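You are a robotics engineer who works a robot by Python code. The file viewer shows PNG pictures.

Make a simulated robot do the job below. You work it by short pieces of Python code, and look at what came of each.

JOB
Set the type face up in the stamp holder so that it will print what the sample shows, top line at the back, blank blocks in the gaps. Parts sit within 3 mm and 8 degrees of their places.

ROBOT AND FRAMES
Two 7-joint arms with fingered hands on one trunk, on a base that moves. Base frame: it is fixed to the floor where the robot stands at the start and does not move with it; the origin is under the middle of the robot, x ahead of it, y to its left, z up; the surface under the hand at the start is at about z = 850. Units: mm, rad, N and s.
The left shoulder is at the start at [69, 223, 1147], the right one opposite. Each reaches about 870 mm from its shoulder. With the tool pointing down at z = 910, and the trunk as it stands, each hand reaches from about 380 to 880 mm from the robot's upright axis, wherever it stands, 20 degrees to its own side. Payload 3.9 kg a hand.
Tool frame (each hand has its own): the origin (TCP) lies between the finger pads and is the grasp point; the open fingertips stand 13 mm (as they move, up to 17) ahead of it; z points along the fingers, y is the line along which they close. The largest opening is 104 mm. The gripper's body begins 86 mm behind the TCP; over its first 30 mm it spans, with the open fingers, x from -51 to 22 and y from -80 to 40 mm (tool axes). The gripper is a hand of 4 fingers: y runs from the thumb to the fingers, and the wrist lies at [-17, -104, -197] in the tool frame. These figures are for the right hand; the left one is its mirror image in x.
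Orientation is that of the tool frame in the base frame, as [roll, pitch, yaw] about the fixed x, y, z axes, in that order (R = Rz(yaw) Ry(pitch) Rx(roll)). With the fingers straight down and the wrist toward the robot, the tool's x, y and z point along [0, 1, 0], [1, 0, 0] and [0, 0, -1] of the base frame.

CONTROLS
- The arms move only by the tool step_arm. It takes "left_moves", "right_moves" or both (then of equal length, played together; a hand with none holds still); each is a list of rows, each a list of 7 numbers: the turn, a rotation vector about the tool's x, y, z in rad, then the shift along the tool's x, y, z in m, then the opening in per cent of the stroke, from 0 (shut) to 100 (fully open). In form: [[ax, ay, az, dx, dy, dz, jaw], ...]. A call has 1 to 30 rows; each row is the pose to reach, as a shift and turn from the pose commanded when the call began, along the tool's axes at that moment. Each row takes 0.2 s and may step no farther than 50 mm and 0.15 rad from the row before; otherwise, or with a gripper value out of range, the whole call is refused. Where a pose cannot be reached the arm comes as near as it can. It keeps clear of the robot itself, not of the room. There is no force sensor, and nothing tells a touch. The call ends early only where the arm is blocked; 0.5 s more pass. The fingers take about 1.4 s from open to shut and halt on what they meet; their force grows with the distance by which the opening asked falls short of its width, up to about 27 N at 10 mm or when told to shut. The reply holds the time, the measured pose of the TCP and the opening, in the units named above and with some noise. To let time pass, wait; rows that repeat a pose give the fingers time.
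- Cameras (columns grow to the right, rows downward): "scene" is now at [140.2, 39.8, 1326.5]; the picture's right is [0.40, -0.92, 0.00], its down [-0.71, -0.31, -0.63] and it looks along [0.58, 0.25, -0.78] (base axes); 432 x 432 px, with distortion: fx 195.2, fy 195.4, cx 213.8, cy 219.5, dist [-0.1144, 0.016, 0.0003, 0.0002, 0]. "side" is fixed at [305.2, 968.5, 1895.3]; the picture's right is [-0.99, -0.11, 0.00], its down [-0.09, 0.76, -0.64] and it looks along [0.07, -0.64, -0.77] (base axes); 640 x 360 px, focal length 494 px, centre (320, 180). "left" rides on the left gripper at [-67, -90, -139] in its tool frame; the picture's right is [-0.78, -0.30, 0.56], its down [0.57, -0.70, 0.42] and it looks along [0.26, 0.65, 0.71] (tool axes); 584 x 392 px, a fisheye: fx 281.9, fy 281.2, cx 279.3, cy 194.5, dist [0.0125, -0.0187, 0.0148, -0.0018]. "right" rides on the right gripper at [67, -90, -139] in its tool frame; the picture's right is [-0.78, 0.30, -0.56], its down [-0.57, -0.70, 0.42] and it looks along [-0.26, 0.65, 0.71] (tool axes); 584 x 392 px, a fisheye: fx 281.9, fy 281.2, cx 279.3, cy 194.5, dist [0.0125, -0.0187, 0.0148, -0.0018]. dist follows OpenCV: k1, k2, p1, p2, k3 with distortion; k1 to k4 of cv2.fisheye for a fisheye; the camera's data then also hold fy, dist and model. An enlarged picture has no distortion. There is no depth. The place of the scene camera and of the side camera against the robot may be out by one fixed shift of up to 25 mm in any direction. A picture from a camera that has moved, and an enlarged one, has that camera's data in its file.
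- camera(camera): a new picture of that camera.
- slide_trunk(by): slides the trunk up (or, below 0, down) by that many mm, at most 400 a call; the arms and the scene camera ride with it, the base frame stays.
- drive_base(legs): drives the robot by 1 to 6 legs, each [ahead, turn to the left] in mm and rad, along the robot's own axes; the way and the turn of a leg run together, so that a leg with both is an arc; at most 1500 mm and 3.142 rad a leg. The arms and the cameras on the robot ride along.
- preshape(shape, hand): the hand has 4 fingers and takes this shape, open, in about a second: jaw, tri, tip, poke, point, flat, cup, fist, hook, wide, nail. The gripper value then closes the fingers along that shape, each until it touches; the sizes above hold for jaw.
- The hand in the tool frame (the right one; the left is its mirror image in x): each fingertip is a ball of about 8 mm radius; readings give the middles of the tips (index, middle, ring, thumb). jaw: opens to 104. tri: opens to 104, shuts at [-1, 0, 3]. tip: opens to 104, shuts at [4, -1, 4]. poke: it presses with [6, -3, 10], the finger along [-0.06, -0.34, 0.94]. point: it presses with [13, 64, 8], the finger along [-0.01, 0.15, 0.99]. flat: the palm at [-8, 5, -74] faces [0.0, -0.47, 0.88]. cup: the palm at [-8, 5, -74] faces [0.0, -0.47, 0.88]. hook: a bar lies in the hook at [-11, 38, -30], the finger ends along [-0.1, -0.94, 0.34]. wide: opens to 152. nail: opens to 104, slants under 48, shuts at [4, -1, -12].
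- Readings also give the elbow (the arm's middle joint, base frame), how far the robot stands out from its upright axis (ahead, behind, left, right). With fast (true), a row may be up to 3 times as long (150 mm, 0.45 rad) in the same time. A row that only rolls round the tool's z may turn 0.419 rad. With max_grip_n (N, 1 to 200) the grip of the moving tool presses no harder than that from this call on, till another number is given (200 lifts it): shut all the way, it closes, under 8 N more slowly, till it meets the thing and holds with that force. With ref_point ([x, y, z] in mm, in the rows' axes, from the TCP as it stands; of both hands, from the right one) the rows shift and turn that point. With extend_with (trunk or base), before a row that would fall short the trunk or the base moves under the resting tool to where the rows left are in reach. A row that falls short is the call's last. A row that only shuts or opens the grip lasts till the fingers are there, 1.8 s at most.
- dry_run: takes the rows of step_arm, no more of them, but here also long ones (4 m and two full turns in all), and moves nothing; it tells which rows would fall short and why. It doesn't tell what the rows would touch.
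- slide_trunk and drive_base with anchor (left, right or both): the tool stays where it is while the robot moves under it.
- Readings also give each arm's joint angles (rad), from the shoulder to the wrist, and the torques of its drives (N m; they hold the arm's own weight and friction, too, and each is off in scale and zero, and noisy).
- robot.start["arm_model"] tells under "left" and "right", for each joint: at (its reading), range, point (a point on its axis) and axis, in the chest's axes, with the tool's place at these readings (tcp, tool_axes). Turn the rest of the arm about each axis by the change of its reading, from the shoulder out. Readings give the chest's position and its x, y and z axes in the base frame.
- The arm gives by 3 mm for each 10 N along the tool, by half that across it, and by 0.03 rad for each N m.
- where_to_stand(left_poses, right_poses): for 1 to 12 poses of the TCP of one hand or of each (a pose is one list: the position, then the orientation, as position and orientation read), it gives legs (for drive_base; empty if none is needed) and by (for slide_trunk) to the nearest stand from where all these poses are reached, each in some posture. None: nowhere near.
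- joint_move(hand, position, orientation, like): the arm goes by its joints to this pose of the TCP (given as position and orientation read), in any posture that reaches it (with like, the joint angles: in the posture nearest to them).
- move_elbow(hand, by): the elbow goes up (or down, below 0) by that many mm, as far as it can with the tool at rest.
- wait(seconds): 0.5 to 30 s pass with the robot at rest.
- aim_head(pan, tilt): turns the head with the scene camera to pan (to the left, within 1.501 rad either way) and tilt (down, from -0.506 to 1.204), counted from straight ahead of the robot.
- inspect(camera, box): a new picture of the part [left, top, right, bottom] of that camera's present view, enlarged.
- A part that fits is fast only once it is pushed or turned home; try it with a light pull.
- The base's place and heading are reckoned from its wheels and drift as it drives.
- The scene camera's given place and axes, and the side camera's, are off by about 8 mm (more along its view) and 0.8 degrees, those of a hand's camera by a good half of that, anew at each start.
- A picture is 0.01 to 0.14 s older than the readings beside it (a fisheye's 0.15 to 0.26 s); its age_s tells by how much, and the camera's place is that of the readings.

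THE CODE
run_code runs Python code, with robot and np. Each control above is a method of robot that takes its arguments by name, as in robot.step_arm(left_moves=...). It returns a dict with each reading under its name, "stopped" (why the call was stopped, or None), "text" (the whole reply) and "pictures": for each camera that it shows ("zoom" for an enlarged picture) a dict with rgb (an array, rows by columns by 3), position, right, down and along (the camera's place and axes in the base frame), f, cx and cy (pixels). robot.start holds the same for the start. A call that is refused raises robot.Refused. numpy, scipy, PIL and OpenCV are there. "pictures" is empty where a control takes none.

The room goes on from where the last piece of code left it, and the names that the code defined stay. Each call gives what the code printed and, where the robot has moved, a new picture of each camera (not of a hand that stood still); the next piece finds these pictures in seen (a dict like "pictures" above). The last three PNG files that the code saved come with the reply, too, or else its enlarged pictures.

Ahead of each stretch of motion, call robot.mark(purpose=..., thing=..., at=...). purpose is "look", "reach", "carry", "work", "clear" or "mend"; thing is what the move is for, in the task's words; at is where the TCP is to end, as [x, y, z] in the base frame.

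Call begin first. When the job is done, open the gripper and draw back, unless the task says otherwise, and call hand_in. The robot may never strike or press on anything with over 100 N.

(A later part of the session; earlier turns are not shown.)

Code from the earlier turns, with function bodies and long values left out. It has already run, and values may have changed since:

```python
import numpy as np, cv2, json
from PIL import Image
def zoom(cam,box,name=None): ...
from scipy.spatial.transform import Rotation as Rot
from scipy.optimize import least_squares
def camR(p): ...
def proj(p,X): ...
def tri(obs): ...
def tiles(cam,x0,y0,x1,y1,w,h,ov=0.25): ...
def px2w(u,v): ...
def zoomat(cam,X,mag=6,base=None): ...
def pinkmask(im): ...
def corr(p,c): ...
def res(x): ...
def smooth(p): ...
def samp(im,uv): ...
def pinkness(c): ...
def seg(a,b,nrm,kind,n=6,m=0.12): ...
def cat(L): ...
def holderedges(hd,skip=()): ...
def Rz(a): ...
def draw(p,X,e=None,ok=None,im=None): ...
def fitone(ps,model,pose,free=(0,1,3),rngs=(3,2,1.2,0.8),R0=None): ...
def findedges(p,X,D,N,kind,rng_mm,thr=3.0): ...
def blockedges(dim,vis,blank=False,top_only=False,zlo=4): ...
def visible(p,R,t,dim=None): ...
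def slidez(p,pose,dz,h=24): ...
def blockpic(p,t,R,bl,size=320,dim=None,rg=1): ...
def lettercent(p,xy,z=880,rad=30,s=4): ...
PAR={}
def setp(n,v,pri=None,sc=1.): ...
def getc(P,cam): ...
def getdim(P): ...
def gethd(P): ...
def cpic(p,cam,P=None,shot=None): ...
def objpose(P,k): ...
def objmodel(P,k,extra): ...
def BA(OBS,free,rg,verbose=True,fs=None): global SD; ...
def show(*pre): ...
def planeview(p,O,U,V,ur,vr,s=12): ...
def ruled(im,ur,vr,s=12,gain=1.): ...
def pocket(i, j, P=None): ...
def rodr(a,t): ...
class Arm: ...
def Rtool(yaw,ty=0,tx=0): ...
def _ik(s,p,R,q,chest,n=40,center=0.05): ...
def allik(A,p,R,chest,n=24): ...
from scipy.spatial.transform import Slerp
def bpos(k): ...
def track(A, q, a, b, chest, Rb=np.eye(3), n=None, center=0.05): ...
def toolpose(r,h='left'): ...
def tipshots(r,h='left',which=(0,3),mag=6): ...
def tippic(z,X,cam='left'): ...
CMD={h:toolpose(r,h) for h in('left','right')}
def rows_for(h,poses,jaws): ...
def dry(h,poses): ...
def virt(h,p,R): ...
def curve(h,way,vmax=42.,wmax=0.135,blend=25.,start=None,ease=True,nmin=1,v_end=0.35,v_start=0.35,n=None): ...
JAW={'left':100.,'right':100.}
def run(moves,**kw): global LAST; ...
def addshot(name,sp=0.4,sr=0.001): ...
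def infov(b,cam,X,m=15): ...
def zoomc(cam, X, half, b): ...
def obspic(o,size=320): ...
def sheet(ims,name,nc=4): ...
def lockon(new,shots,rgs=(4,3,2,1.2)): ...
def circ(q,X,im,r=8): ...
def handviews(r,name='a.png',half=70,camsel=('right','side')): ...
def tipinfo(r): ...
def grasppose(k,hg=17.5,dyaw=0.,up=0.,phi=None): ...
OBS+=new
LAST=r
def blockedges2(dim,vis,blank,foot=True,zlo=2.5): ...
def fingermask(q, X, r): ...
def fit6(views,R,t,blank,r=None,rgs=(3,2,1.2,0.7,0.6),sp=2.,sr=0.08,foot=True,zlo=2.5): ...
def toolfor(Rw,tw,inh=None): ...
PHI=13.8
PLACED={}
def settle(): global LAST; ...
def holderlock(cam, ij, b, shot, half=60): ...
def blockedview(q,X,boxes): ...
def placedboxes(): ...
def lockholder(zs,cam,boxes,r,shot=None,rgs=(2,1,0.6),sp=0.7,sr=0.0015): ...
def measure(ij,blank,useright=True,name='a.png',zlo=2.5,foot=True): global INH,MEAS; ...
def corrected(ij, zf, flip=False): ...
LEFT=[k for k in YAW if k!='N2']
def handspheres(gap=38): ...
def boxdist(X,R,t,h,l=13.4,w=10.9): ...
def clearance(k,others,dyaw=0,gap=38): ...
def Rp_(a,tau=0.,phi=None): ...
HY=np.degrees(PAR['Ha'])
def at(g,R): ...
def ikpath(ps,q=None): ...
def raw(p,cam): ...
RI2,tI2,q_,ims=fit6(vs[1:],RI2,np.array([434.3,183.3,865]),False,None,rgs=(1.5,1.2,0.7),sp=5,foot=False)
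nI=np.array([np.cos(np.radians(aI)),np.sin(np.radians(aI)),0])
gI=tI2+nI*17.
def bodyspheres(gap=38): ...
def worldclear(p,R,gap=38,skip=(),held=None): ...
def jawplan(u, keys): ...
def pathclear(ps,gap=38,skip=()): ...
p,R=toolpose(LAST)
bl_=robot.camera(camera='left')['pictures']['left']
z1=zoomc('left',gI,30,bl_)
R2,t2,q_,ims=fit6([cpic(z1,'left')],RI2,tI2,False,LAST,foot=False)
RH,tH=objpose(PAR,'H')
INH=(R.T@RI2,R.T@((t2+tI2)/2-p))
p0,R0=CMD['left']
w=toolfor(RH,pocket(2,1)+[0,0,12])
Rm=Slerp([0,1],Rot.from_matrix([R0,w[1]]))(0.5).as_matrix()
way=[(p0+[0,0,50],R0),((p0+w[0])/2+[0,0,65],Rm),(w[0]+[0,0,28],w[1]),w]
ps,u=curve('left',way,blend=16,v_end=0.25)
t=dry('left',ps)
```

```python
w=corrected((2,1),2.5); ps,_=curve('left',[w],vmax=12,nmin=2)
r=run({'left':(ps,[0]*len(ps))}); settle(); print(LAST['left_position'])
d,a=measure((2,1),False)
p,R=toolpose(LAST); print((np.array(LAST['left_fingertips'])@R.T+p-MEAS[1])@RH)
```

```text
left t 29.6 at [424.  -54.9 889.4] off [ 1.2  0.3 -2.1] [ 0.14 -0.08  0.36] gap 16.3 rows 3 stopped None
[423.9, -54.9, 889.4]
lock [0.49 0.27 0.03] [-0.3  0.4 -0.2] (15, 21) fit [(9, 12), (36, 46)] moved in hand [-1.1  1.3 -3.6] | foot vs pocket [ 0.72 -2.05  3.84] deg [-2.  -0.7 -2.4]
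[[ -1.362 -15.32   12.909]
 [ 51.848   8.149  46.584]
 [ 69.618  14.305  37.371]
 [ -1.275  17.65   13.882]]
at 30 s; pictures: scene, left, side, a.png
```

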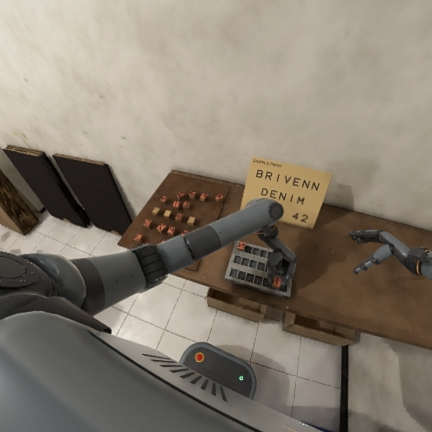

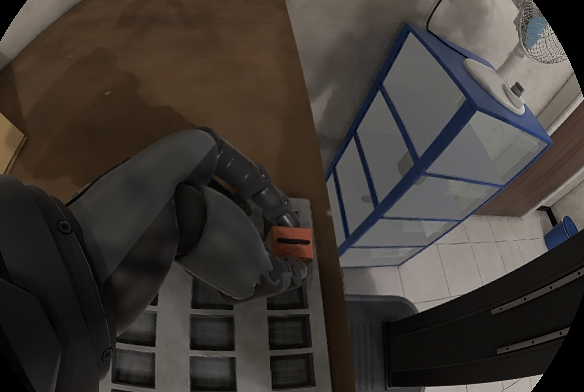

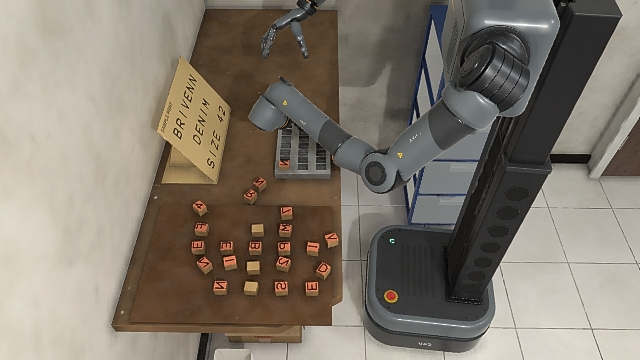

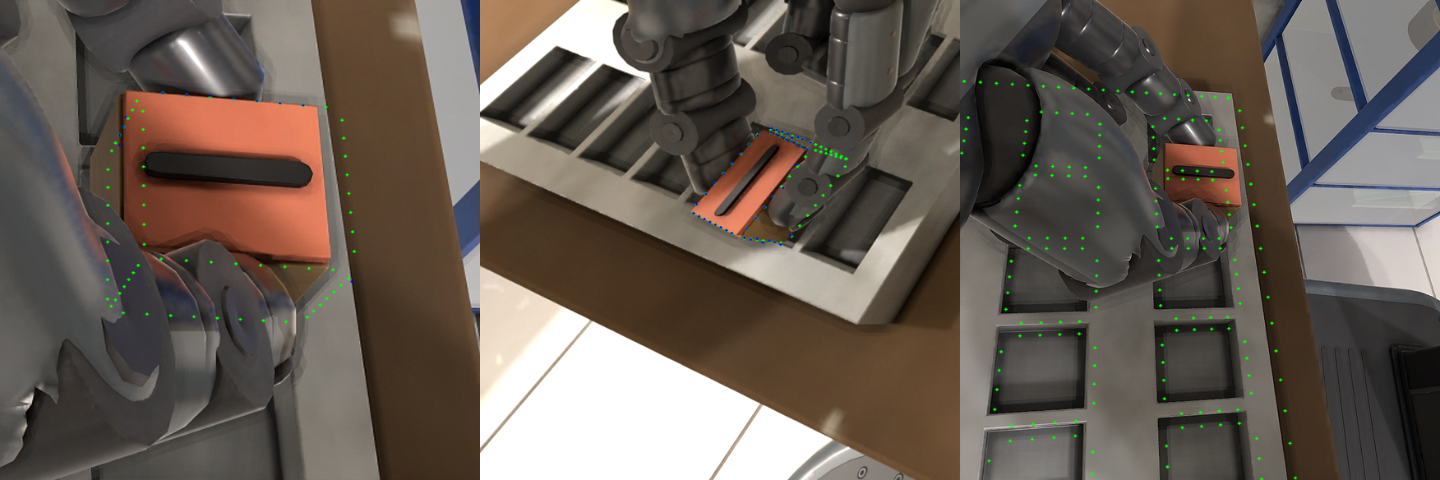

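```python
def fingermask(q,X,r):
    if r is None: return np.ones(len(X),bool)
    p,R=toolpose(r); T=np.array(r['left_fingertips']); S=[]
    for i,sl in((0,0.62),(3,-0.33)):
        for s,rad in((0,8.6),(6,9.5),(13,11.5),(22,11.5),(32,12),(45,14)):
            S.append((p+R@(T[i]+[0,sl*min(s,32),-s]),rad))
    S+=[(p+R@np.array(c),rad) for c,rad in(((-6,-38,-58),17),((-10,-40,-75),20),((-5,-20,-95),24),((-5,10,-85),18),((-10,28,-60),12))]
    d=X-q['position']; L=np.linalg.norm(d,axis=1); d=d/L[:,None]; ok=np.ones(len(X),bool)
    for c,rad in S:
        v=c-q['position']; a=d@v; ok&=~((np.linalg.norm(v-a[:,None]*d,axis=1)<rad)&(a<L))
    return ok
def lockholder(zs,cam,boxes,r,shot=None,rgs=(3.5,2.5,1.5,0.8,0.6),sp=2.0,sr=0.003):
    RH,tH=objpose(PAR,'H'); X,D,N,K=holderedges(gethd(PAR)); X=X@RH.T+tH; D=D@RH.T; N=N@RH.T
    base=[cpic(z,cam,shot=shot) for z in zs]; x=np.zeros(6)
    for rg in rgs:
        M=[]
        for b in base:
            q=corr(b,x); ok,e,n,sc=findedges(q,X,D,N,K,rg,4); ok&=blockedview(q,X,boxes)&fingermask(q,X,r); M.append((b,X[ok],e[ok],n[ok],sc[ok]))
        fs=max(0.12,rg/4)
        def er(x): return np.concatenate([((proj(corr(b,x),X_)-e)*n).sum(1)/sc for b,X_,e,n,sc in M])
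        def f(x):
            e_=er(x); return np.r_[np.sign(e_)*fs*np.sqrt(np.log1p((e_/fs)**2))/0.3,x[:3]/sp,x[3:]/sr]
        x=least_squares(f,x,x_scale=[1]*3+[.005]*3).x
    e_=er(x); return x,(int((np.abs(e_)<0.25).sum()),len(e_))
def measure(ij,blank,useright=True,name='a.png',zlo=2.5,foot=True,pr=True):
    global INH,MEAS
    r=LAST; p,R=toolpose(r); Rb,tb=R@INH[0],p+R@INH[1]
    bl=robot.camera(camera='left')['pictures']['left']
    zb=zoomc('left',tb+Rb@[0,0,12],28,bl); zh=zoomc('left',pocket(*ij),75,bl)
    boxes=placedboxes()+[(Rb,tb,26)]
    x,qh=lockholder([zh],'left',boxes,r)
    views=[corr(cpic(zb,'left'),x)]
    # the block rides with the camera: move the guess by the camera's correction
    q0=cpic(zb,'left'); q1=views[0]; Rc=camR(q1).T@camR(q0); Rb,tb0=Rc@Rb,tb; tb=q1['position']+Rc@(tb-q0['position'])
    xr=np.zeros(6); qr=None
    if useright:
        br=robot.camera(camera='right')['pictures']['right']; zr=zoomc('right',tb+Rb@[0,0,10],36,br)
        xr,qr=lockholder([zoomc('right',pocket(*ij),70,br)],'right',boxes,r,'R2',(1.5,0.8,0.6),0.7,0.001)
        views.append(corr(cpic(zr,'right',shot='R2'),xr))
    R2,t2,q_,ims=fit6(views,Rb,tb,blank,r,zlo=zlo,foot=foot)
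    RH,tH=objpose(PAR,'H'); d=(t2-pocket(*ij))@RH; Rrel=RH.T@R2
    if Rrel[0,0]<0: Rrel=Rrel@Rz(np.pi)
    a=np.degrees(Rot.from_matrix(Rrel).as_rotvec())
    if pr: print('lock',(tb-tb0).round(1),qh,xr[:3].round(1),qr,'fit',q_,'in hand',((t2-tb)@R).round(1),'| foot vs pocket',d.round(2),'deg',a.round(1))
    im=draw(corr(cpic(zh,'left'),x),holderedges(gethd(PAR))[0]@RH.T+tH); ims.append(cv2.resize(im,(480,480)))
    if name: Image.fromarray(np.hstack(ims)).save(name)
    t2c=q0['position']+Rc.T@(t2-q1['position'])
    INH=(R.T@Rc.T@R2,R.T@(t2c-p)); MEAS=(R2,t2,zh,zb,x,q_,qh,np.hstack(ims))
    return d,a
INH=(INH[0],INH[1]+[1.1,-1.3,3.6]-np.array([-2,-1.3,1.6])*0.5)
d,a=measure((2,1),False); d,a=measure((2,1),False)
print(LAST['left_position'],CMD['left'][0],LAST['left_joint torques'],r['left_joint torques'])
```

```text
lock [-3.1  3.1  0.8] (71, 81) [ 0.2 -0.2  0.1] (113, 145) fit [(18, 19), (15, 28)] in hand [-0.1  3.1 -1.7] | foot vs pocket [-1.09 -0.41  2.02] deg [-1.8  0.4 -3.1]
lock [-3.1  3.1  0.8] (74, 84) [ 0.2 -0.2  0.1] (114, 146) fit [(23, 27), (33, 39)] in hand [ 1.2  0.2 -1.3] | foot vs pocket [ 0.64 -0.23  2.02] deg [-1.  -0.5 -2.6]
[423.9, -54.9, 889.4] [422.786 -55.201 891.491] [16.35, -1.35, 1.49, 4.48, 0.36, 0.24, -0.03] [16.22, -1.66, 1.42, 4.49, 0.37, 0.27, -0.07]
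at 30 s; pictures: a.png
```

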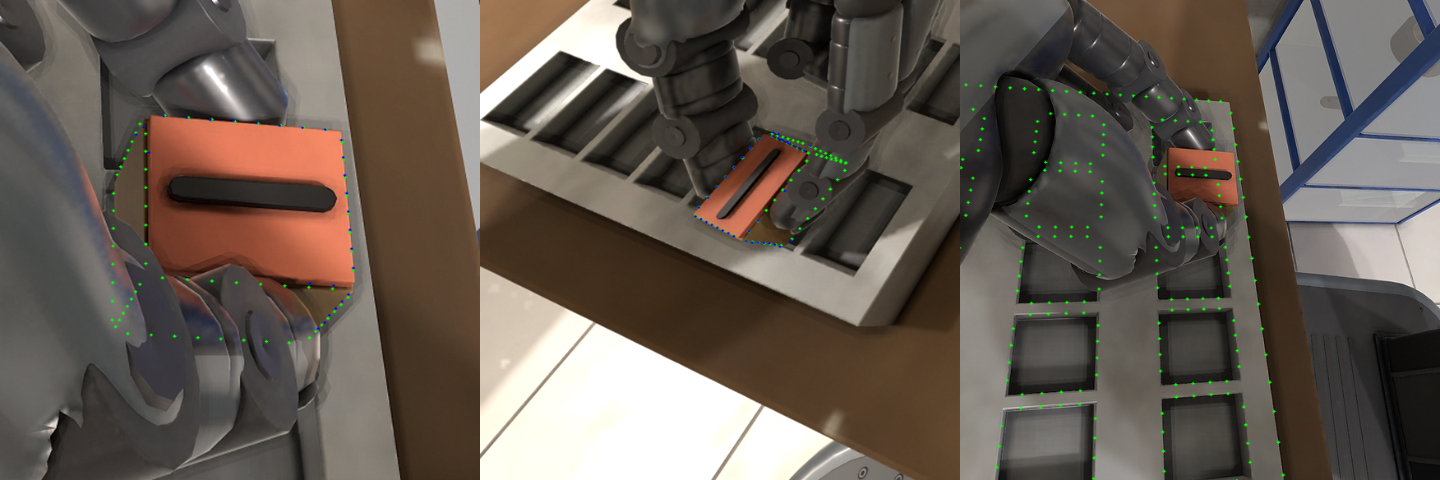

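```python
def insert(ij,blank,zf=-7.3,name='a.png'):
    R2,t2=MEAS[:2]; h0=(t2-pocket(*ij))[2]
    w=corrected(ij,zf); w1=corrected(ij,min(h0-1,1.5))
    rows=[w1,corrected(ij,(min(h0-1,1.5)+zf)/2-0.5),w]
    r=run({'left':(rows,[0]*len(rows))})
    return measure(ij,blank,zlo=10,foot=False,name=name)
d,a=insert((2,1),False,-5.5)
p,R=toolpose(LAST); print(tipinfo(LAST),(np.array(LAST['left_fingertips'])@R.T+p-pocket(2,1))@RH)
```

```text
left t 31.0 at [423.8 -55.6 883.8] off [ 1.5 -0.5 -0.1] [ 0.07  0.08 -0.01] gap 17.5 rows 3 stopped None
lock [-0.5  3.1  2.8] (76, 87) [ 0.1 -0.2  0.2] (112, 144) fit [(23, 27), (38, 43)] in hand [ 0.2 -1.7  3.8] | foot vs pocket [-0.02  0.63 -3.96] deg [ 2.5 -0.   0.7]
(array([-3.9 , -1.1 ,  3.55]), np.float64(17.26153935102824), np.float64(-14.28717228484114), np.float64(2.6671298940156793)) [[ -0.179 -18.236  10.926]
 [ 52.47    6.707  44.422]
 [ 69.888  13.686  35.126]
 [ -1.39   14.924  13.221]]
at 31 s; pictures: scene, left, side, a.png
```

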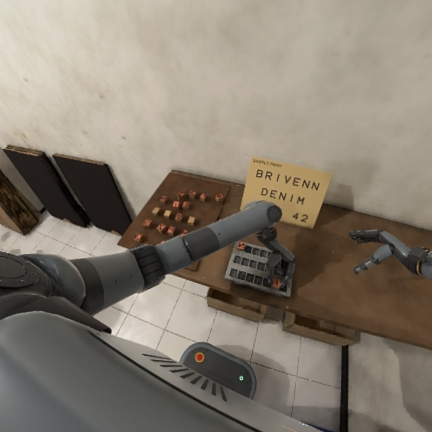

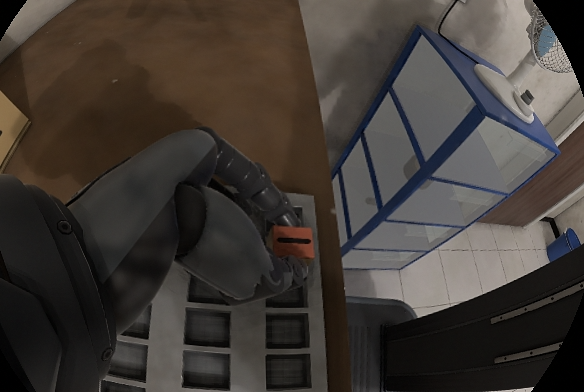

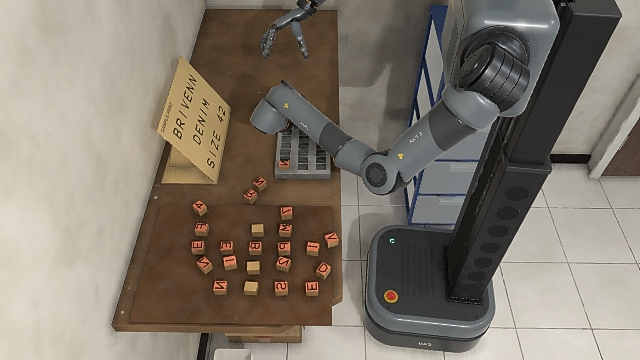

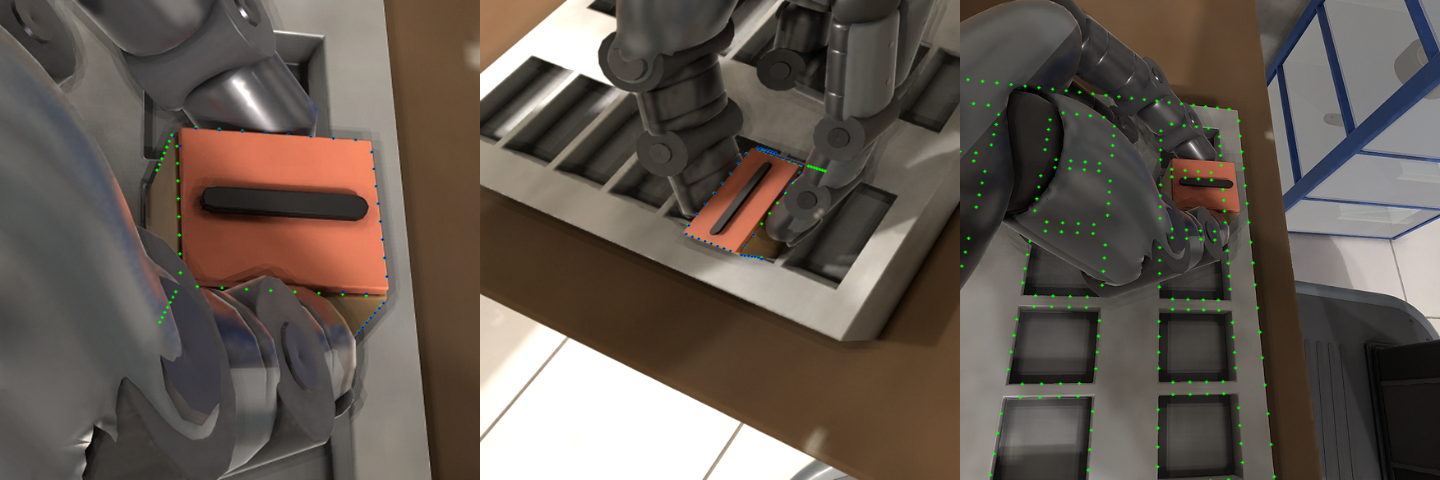

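```python
robot.mark(purpose='clear',thing='type block I',at=(CMD['left'][0]+[0,0,45]).tolist())
r=run({'left':([CMD['left']],[27])}); settle(); print(tipinfo(LAST))
def checkplaced(ij,blank,left=True,name='a.png'):
    RH,tH=objpose(PAR,'H'); tb=pocket(*ij)-[0,0,9]; boxes=placedboxes()+[(RH,tb,26)]; views=[]
    br=robot.camera(camera='right')['pictures']['right']
    xr,qr=lockholder([zoomc('right',pocket(*ij),70,br)],'right',boxes,LAST,'R2',(1.5,0.8,0.6),0.7,0.001)
    views.append(corr(cpic(zoomc('right',tb+[0,0,16],30,br),'right',shot='R2'),xr))
    if left:
        bl=robot.camera(camera='left')['pictures']['left']; x,qh=lockholder([zoomc('left',pocket(*ij),75,bl)],'left',boxes,LAST)
        views.append(corr(cpic(zoomc('left',tb+[0,0,16],28,bl),'left'),x))
    R2,t2,q_,ims=fit6(views,RH,tb,blank,LAST,zlo=12,foot=False,sr=0.03)
    print('placed',ij,((t2-tb)@RH).round(2),np.degrees(Rot.from_matrix(RH.T@R2).as_rotvec()).round(1),q_)
    if name: Image.fromarray(np.hstack(ims)).save(name)
    return (t2-tb)@RH
checkplaced((2,1),False); PLACED[(2,1)]='I3'
def BA2obs(shot,zs,x):
    addshot(shot,0.7,0.0015)
    for i in range(6): PAR[f's_{shot}_{i}']=float(x[i])
    return [('left',shot,z,'H',tuple(PLACED)) for z in zs]
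bl_=robot.camera(camera='left')['pictures']['left']
zs=[zoomc('left',pocket(*ij),45,bl_) for ij in((2,3),(1,4),(2,5),(0,4)) if infov(bl_,'left',pocket(*ij),0)]
x,qh=lockholder(zs,'left',placedboxes(),LAST); print(x,qh,len(zs))
new=BA2obs('L4',zs,x); sheet([obspic(o) for o in new],'b.png',2)
```

```text
left t 32.5 at [423.2 -53.7 883.5] off [ 0.9  1.4 -0.4] [ 0.12 -0.16  0.01] gap 28.3 rows 1 stopped None
(array([-4.75, -1.25,  3.1 ]), np.float64(29.47724705828179), np.float64(-11.804275509306619), np.float64(1.5446803803251348))
placed (2, 1) [ 0.19 -0.15 -0.06] [ 0.1 -0.1  0.6] [(41, 45), (24, 24)]
[ 2.12   1.46  -2.155 -0.002  0.001  0.001] (167, 215) 3
at 33 s; pictures: scene, left, side, a.png, b.png
```

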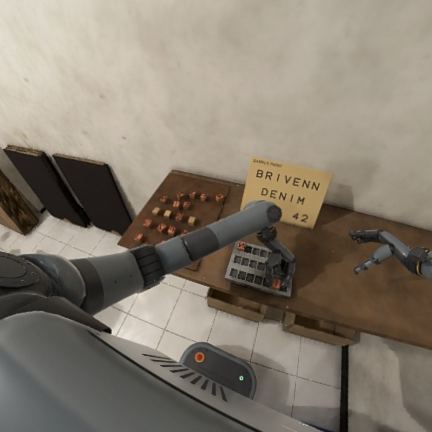

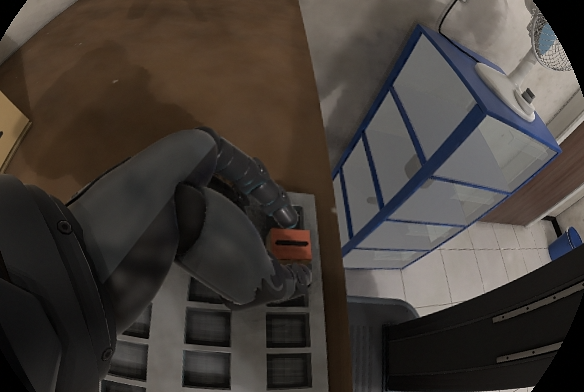

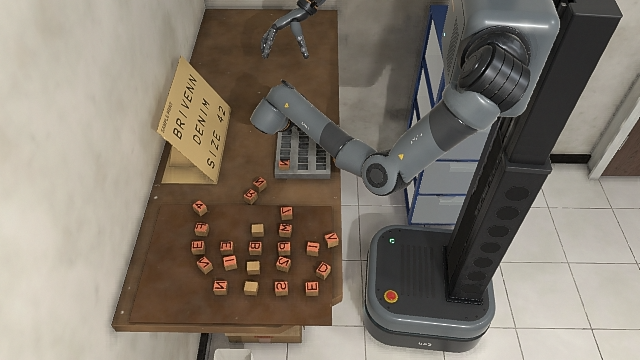

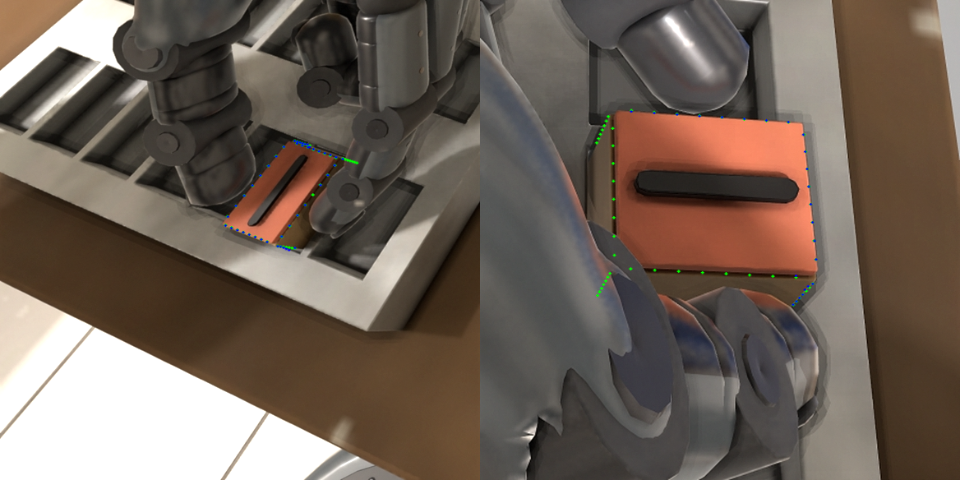

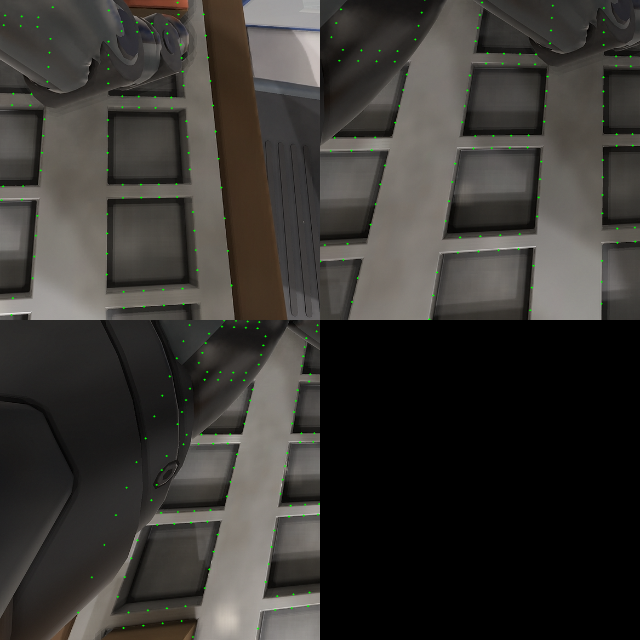

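```python
OLD=dict(PAR); OBS+=new[:2]
for rg in(1.0,0.7): BA(OBS,lambda n:n!='d_h' and not n.startswith('s_L2'),rg)
show('c_left');show('s_L0','s_L3','s_L4');show('z','H')
print({k:round(PAR[k]-OLD[k],2) for k in('Hx','Hy','Hz','x_N1','y_N1','x_V','y_V','zboard')})
RH,tH=objpose(PAR,'H'); HY=np.degrees(PAR['Ha'])
print(clearance('N3',LEFT,-90,32),clearance('N3',LEFT,90,32))
gN=bpos('N3')+[0,0,17.5]; Rk=Rp_(np.degrees(PAR['a_N3'])-90,0,15.5)
p0,R0=CMD['left']
way=[(p0+[0,0,45],R0),at(gN+[0,0,60],Rk),at(gN,Rk)]
ps,u=curve('left',way,blend=16,v_end=0.2); print(len(ps),[worldclear(p,R,32,[(2,1),'N3'] if i<2 else ['N3'])[0] for i,(p,R) in enumerate(ps)]); print(dry('left',ps))
```

```text
1.0 {('left', 'L0'): (0.065, 1859), ('right', 'R0'): (0.069, 1269), ('side', None): (0.096, 1551), ('scene', None): (0.079, 1880), ('left', 'L1'): (0.068, 313), ('right', 'R1'): (0.074, 1326), ('left', 'L3'): (0.096, 206), ('right', 'R2'): (0.078, 1367), ('left', 'L4'): (0.094, 163)}
0.7 {('left', 'L0'): (0.064, 1860), ('right', 'R0'): (0.066, 1266), ('side', None): (0.094, 1551), ('scene', None): (0.078, 1881), ('left', 'L1'): (0.062, 314), ('right', 'R1'): (0.072, 1326), ('left', 'L3'): (0.086, 206), ('right', 'R2'): (0.071, 1368), ('left', 'L4'): (0.081, 160)}
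{'c_left_0': (-3.95, 0.612), 'c_left_1': (-0.43, 0.927), 'c_left_2': (-6.02, 0.687), 'c_left_3': (-0.0023, 0.001), 'c_left_4': (-0.0005, 0.001), 'c_left_5': (-0.0016, 0.001)}
{'s_L0_0': (0.1242, 0.363), 's_L0_1': (-0.4, 0.328), 's_L0_2': (0.032, 0.341), 's_L0_3': (0.0002, 0.001), 's_L0_4': (0.0003, 0.001), 's_L0_5': (-0.0004, 0.001), 's_L3_0': (-0.44, 0.359), 's_L3_1': (0.1758, 0.334), 's_L3_2': (-0.0907, 0.332), 's_L3_3': (0.0, 0.001), 's_L3_4': (-0.0005, 0.001), 's_L3_5': (0.0003, 0.001), 's_L4_0': (0.51, 0.638), 's_L4_1': (0.54, 0.486), 's_L4_2': (-0.37, 0.568), 's_L4_3': (-0.0006, 0.001), 's_L4_4': (0.0005, 0.001), 's_L4_5': (-0.0, 0.001)}
{'zboard': (860.09, 0.857), 'ztable': (851.01, 0.853), 'Hx': (463.39, 0.755), 'Hy': (2.52, 0.608), 'Hz': (871.7, 0.843), 'Ha': (0.1051, 0.001)}
{'Hx': np.float64(0.17), 'Hy': np.float64(-1.55), 'Hz': np.float64(-0.55), 'x_N1': np.float64(-0.45), 'y_N1': np.float64(-1.12), 'x_V': np.float64(-0.33), 'y_V': np.float64(-1.52), 'zboard': np.float64(-0.53)}
(22.3, 'R') (24.3, 'R')
13 [(17.0, 'holder'), (44.1, 'holder'), (31.3, '(2, 1)'), (44.3, '(2, 1)'), (44.0, 'holder'), (40.4, '(0, 6)'), (35.5, '(0, 6)'), (35.7, '(0, 6)'), (46.5, '(0, 6)'), (55.1, 'R'), (30.4, 'R'), (17.2, 'table'), (7.3, 'table')]
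every row is in reach
left fingertips at the last pose, as now bent (base frame): [[581.0, 139.0, 867.0], [564.0, 166.0, 918.0], [567.0, 185.0, 925.0], [542.0, 162.0, 868.0]]
at 33 s; pictures: scene, side
```

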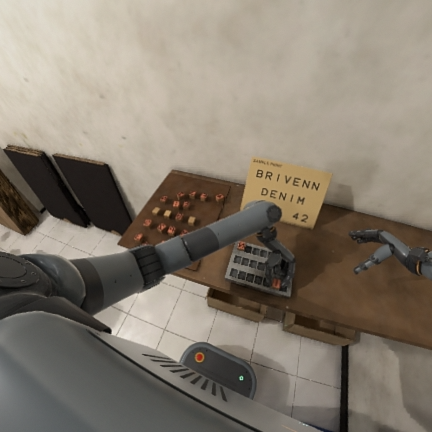

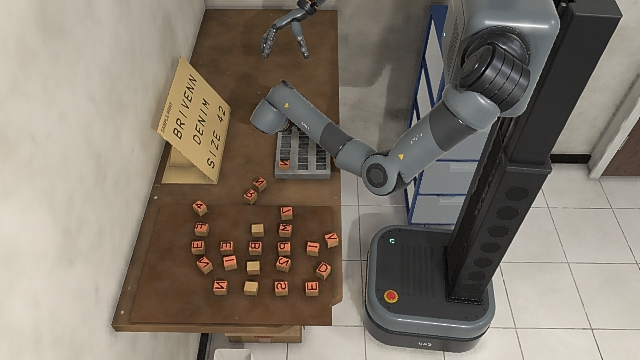

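```python
HELD=None
def wayyaw(a0,a1,p0,p1,phi0,phi1,n=None):
    n=n or int(abs(a1-a0)//80)+1
    return [(p0+(p1-p0)*s,Rp_(a0+(a1-a0)*s,0,phi0+(phi1-phi0)*s)) for s in np.arange(1,n+1)/n]
def yawof(R,near):
    a=np.degrees(np.arctan2(R[1,1],R[0,1])); return a+360*np.round((near-a)/360)
HYAW=[-70.]
def between(pa,Ra,pb,Rb,ya,yb):
    # waypoints from pose a to pose b that turn the intended way round
    n=int(abs(yb-ya)//100)+1; out=[]
    for s in np.arange(1,n+1)/n:
        A=Rz(np.radians(-ya))@Ra; B=Rz(np.radians(-yb))@Rb
        out.append((pa+(pb-pa)*s,Rz(np.radians(ya+(yb-ya)*s))@Slerp([0,1],Rot.from_matrix([A,B]))(s).as_matrix()))
    return out
def runlong(ps,js,**kw):
    if len(ps)<=30: return run({'left':(ps,js)},**kw)
    k=len(ps)//2; r=run({'left':(ps[:k],js[:k])},**kw)
    return r if (r['stopped'] or 'out of reach' in r['text']) else run({'left':(ps[k:],js[k:])},**kw)
def pick(k,a,width=False,jaw=None,release=None,go=True,hg=17.5,shift=(0,0),label=None):
    """a: heading of the pinch (deg, unwrapped)"""
    global HELD,INH
    blank=k[0]=='b'; jaw=jaw or (31 if width else 36); phi=15.5 if width else PHI
    Rk=Rp_(a,0,phi); Rb,tb=objpose(PAR,k); g=tb+[0,0,hg]+Rb@[shift[0],shift[1],0]
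    p0,R0=CMD['left']; y0=yawof(R0,HYAW[0]); y1=a+phi
    top=at(g+[0,0,max(46,924-g[2])],Rk); up=p0+[0,0,42]
    way=[(up,R0)]+between(up,R0,top[0],Rk,y0,y1)+[at(g,Rk)]
    ps,u=curve('left',way,blend=16,v_end=0.2); j0=release or JAW['left']; nw=len(way)
    js=jawplan(u,[(0,j0),(0.95,j0),(1+0.4*(nw-2),jaw),(nw,jaw)])
    last=list(PLACED)[-1]
    cl=min((worldclear(p,R,jaw*1.04+1 if u[i]>1 else j0*1.04+1,[last,k])[0]+(i,) for i,(p,R) in enumerate(ps) if u[i]>0.5))
    t=dry('left',ps if len(ps)<=30 else ps[1::2]+[ps[-1]]).split('\n')[0]
    print('pick',k,'rows',len(ps),'clear',cl,t,ikpath(ps)[:3])
    if not go or 'every row' not in t or cl[0]<1.5: return False
    name=label or ('blank block' if blank else 'type block '+(k[0] if k[0].isalpha() else k))
    if release:
        robot.mark(purpose='clear',thing=LASTNAME[0],at=up.tolist())
        run({'left':([CMD['left']],[release])})
    robot.mark(purpose='reach',thing=name,at=ps[-1][0].tolist()); LASTNAME[0]=name
    r=runlong(ps+[ps[-1]],js+[0],max_grip_n=8); HYAW[0]=y1
    if r['stopped'] or 'out of reach' in r['text']: print(r['text']); return False
    p,R=toolpose(r); bl=robot.camera(camera='left')['pictures']['left']; z=zoomc('left',tb+[0,0,12],28,bl)
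    R2,t2,q_,ims=fit6([cpic(z,'left')],Rb,tb,blank,r,sp=1.5,sr=0.05)
    T=(np.array(r['left_fingertips'])[[0,3]]@R.T+p-t2)@R2
    print('  held: moved',((t2-tb)@Rb).round(1),np.degrees(Rot.from_matrix(Rb.T@R2).as_rotvec()).round(1),q_,'tips',T.round(1).tolist())
    global PICKIM; PICKIM=ims[0]; Image.fromarray(ims[0]).save('p.png')
    INH=(R.T@R2,R.T@(t2-p)); HELD=k; LEFT.remove(k)
    want=17 if width else 23
    return abs(r['left_finger_gap']-want)<4 and q_[0][0]>=18
LASTNAME=['type block I']
def carry(ij,a,hover=6.,go=True):
    """a: heading of the pinch at the pocket"""
    RH,tH=objpose(PAR,'H'); p0,R0=CMD['left']; y0=yawof(R0,HYAW[0]); blank=HELD[0]=='b'
    c=[toolfor(Rw,pocket(*ij)+[0,0,hover]) for Rw in(RH,RH@Rz(np.pi))]
    i=int(np.argmin([abs(yawof(w[1],a+PHI)-a-PHI) for w in c])); w=c[i]; y1=yawof(w[1],a+PHI)
    if i==1 and HELD[0] not in 'bINZS': raise Exception('upside down')
    up=np.array([p0[0],p0[1],max(p0[2]+46,928)]); top=w[0]+[0,0,40-hover]
    way=[(up,R0)]+between(up,R0,top,w[1],y0,y1)+[w]
    ps,u=curve('left',way,blend=15,v_end=0.2)
    cl=min((worldclear(p,R,23)[0]+(i,) for i,(p,R) in enumerate(ps) if u[i]>0.5))
    cor=np.array([[sx*13.4,sy*10.9,z] for sx in(-1,0,1) for sy in(-1,0,1) for z in(0,11)])@INH[0].T+INH[1]
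    boxes=[(*objpose(PAR,o),26) for o in LEFT]+placedboxes()
    cb=min(boxdist(cor@R.T+p,*b).min() for p,R in ps for b in boxes)
    t=dry('left',ps if len(ps)<=30 else ps[1::2]+[ps[-1]]).split('\n')[0]
    print('carry',HELD,ij,'rows',len(ps),'clear',cl,'block',round(cb,1),t,ikpath(ps)[:3])
    if not go or 'every row' not in t or cl[0]<2 or cb<3: return None
    robot.mark(purpose='carry',thing=LASTNAME[0],at=(w[0]-[0,0,hover+7]).tolist())
    r=runlong(ps,[0]*len(ps)); HYAW[0]=y1
    if r['stopped'] or 'out of reach' in r['text']: print(r['text']); return None
    settle(); return measure(ij,blank)
ok=pick('N3',np.degrees(PAR['a_N3'])-90,width=True); print(ok)
if ok: carry((1,3),HY-90)
```

```text
pick N3 rows 13 clear (7.3, 'table', 12) every row is in reach (0.52, 6, 0.0)
left t 37.0 at [564.6 154.7 871.7] off [1.5 0.4 0.2] [0.32 0.05 0.07] gap 19.7 rows 14 stopped None
  held: moved [-0.9 -0.9 -1.2] [-0.6  0.5 -0.8] [(46, 46)] tips [[2.3, -16.0, 17.7], [0.8, 18.1, 20.2]]
True
carry N3 (1, 3) rows 11 clear (14.4, 'holder', 10) block 19.7 every row is in reach (0.48, 4, 0.0)
left t 39.7 at [470.4   3.1 897.5] off [ 0.4  0.3 -2.1] [ 0.17 -0.11  0.04] gap 19.2 rows 11 stopped None
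lock [ 1.3  1.6 -0.7] (201, 208) [ 0.2 -0.2  0.1] (233, 272) fit [(39, 42), (26, 34)] in hand [ 1.   1.6 -2.4] | foot vs pocket [3.03 0.53 6.61] deg [ 0.8 -0.5 -0.7]
at 40 s; pictures: scene, left, side, p.png, a.png
```

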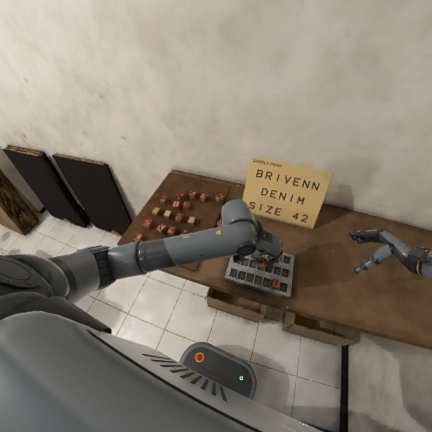

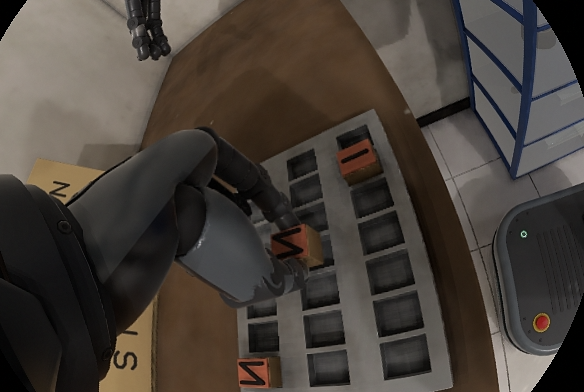

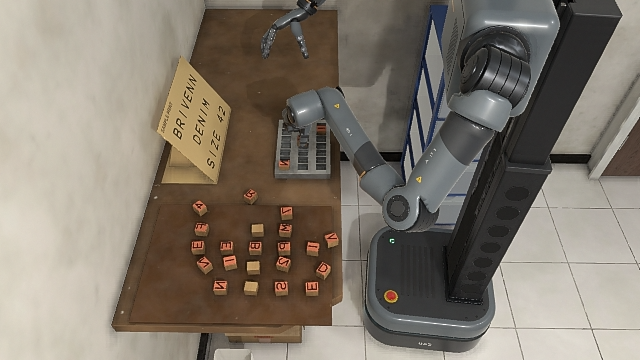

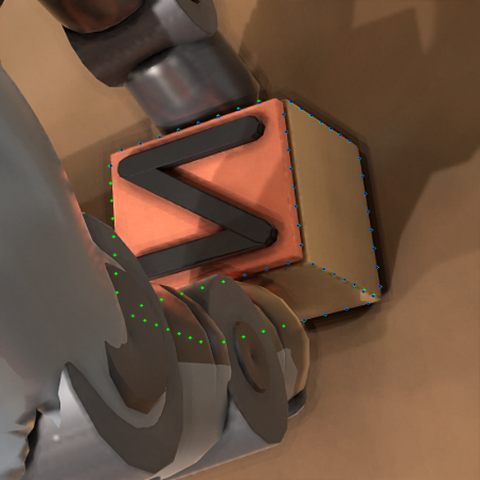

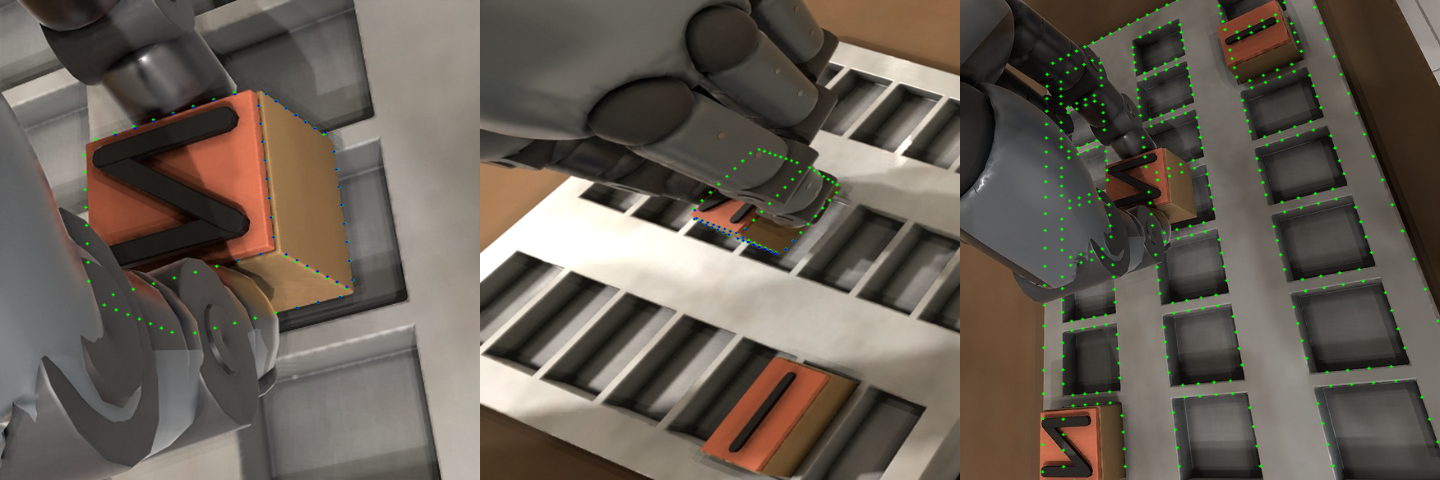

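```python
def insert(ij,blank,zf=-7.0,name='a.png'):
    R2,t2=MEAS[:2]; d=t2-pocket(*ij); h0=d[2]; e=np.hypot(d[0],d[1])
    zs=[min(h0-1,4.),0.5,-3.8,zf] if e>1.2 else [min(h0-1,1.5),-3.2,zf]
    rows=[corrected(ij,z) for z in zs]
    r=run({'left':(rows,[0]*len(rows))})
    return measure(ij,blank,zlo=10,foot=False,name=name)
d,a=insert((1,3),False)
```

```text
left t 41.3 at [468.8   2.6 883.6] off [ 1.6  0.3 -2.4] [ 0.24 -0.04  0.  ] gap 19.2 rows 4 stopped None
lock [0.4 1.1 2.1] (196, 198) [ 0.3 -0.   0.2] (221, 255) fit [(31, 31), (19, 25)] in hand [-0.1 -0.7  0.5] | foot vs pocket [ 0.26  0.07 -6.02] deg [0.9 0.6 0.3]
at 41 s; pictures: scene, left, side, a.png
```

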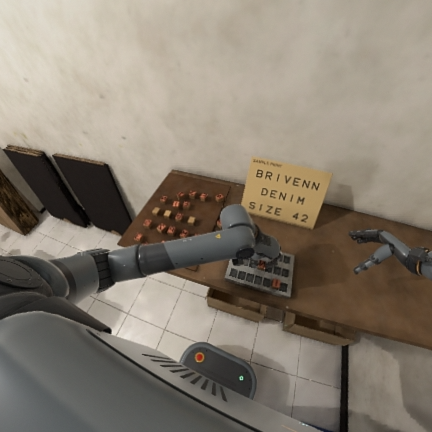

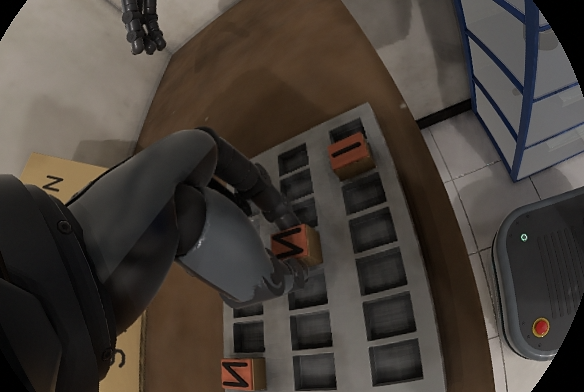

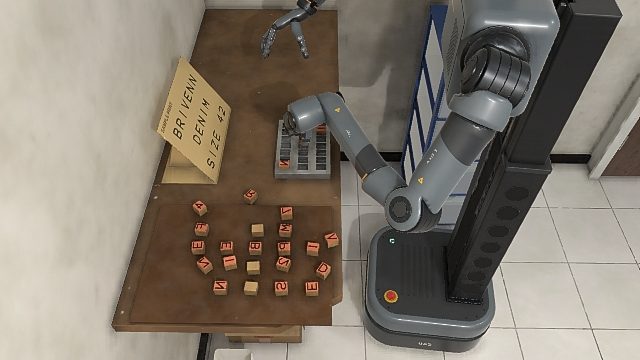

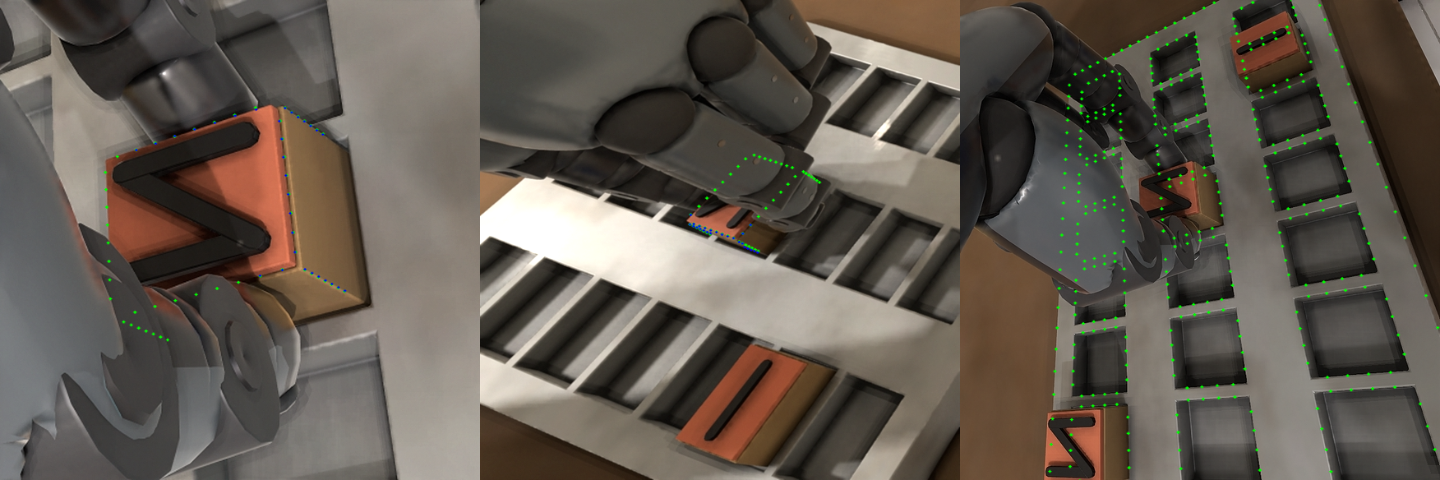

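```python
PLACED[(1,3)]='N3'
z=zoom('right',[100,20,295,200]); Image.fromarray(z['rgb']).save('a.png')
ok=pick('E3',np.degrees(PAR['a_E3'])-360,release=25,go=False)
```

```text
pick E3 rows 16 clear (11.9, 'S', 15) every row is in reach (0.29, 6, 0.0)
at 41 s; pictures: scene, side, a.png
```

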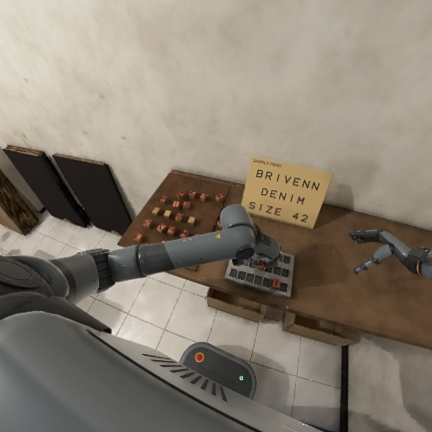

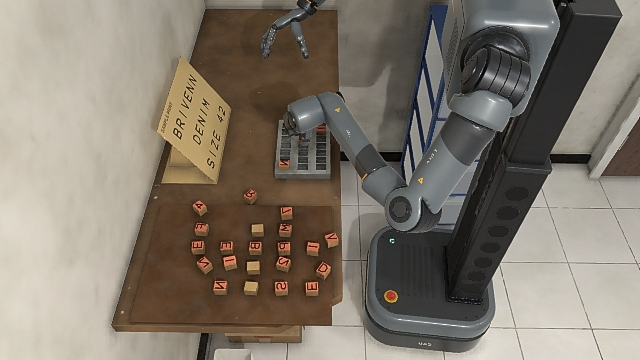

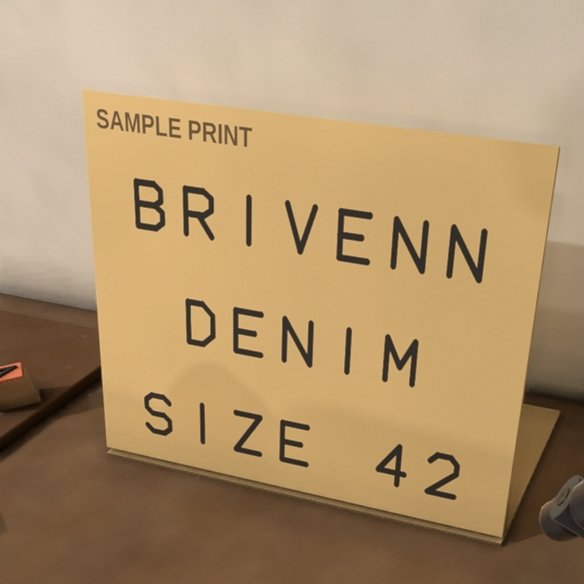

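```python
ok=pick('E3',np.degrees(PAR['a_E3'])-360,release=25); print(ok)
checkplaced((1,3),False,left=False,name='b.png')
if ok: carry((1,2),HY)
```

```text
pick E3 rows 16 clear (11.9, 'S', 15) every row is in reach (0.29, 6, 0.0)
left t 42.6 at [468.8   2.5 883.8] off [ 1.6  0.2 -2.2] [ 0.24 -0.04 -0.11] gap 27.7 rows 1 stopped None
left t 47.7 at [387.1 438.9 880.6] off [0.6 1.2 0. ] [-0.07  0.01 -0.11] gap 23.6 rows 17 stopped None
  held: moved [-1.   0.8  0. ] [ 0.1  0.1 -2.2] [(38, 41)] tips [[19.1, -0.5, 16.1], [-19.0, -2.1, 18.4]]
True
placed (1, 3) [ 0.24  0.11 -0.32] [ 0.1 -0.2  1.6] [(38, 46)]
carry E3 (1, 2) rows 28 clear (11.2, '(1, 3)', 27) block 5.2 every row is in reach (0.21, 4, 0.0)
left t 53.8 at [467.7 -20.1 897. ] off [ 1.4  1.3 -1.2] [ 0.21 -0.09  0.04] gap 22.8 rows 28 stopped None
lock [-0.8  0.5  0.4] (213, 228) [ 0.2 -0.2 -0.1] (161, 206) fit [(14, 18), (7, 15)] in hand [ 1.9  0.1 -1.1] | foot vs pocket [0.05 3.73 6.33] deg [0.2 5.1 3.3]
at 54 s; pictures: scene, left, side, p.png, b.png, a.png
```

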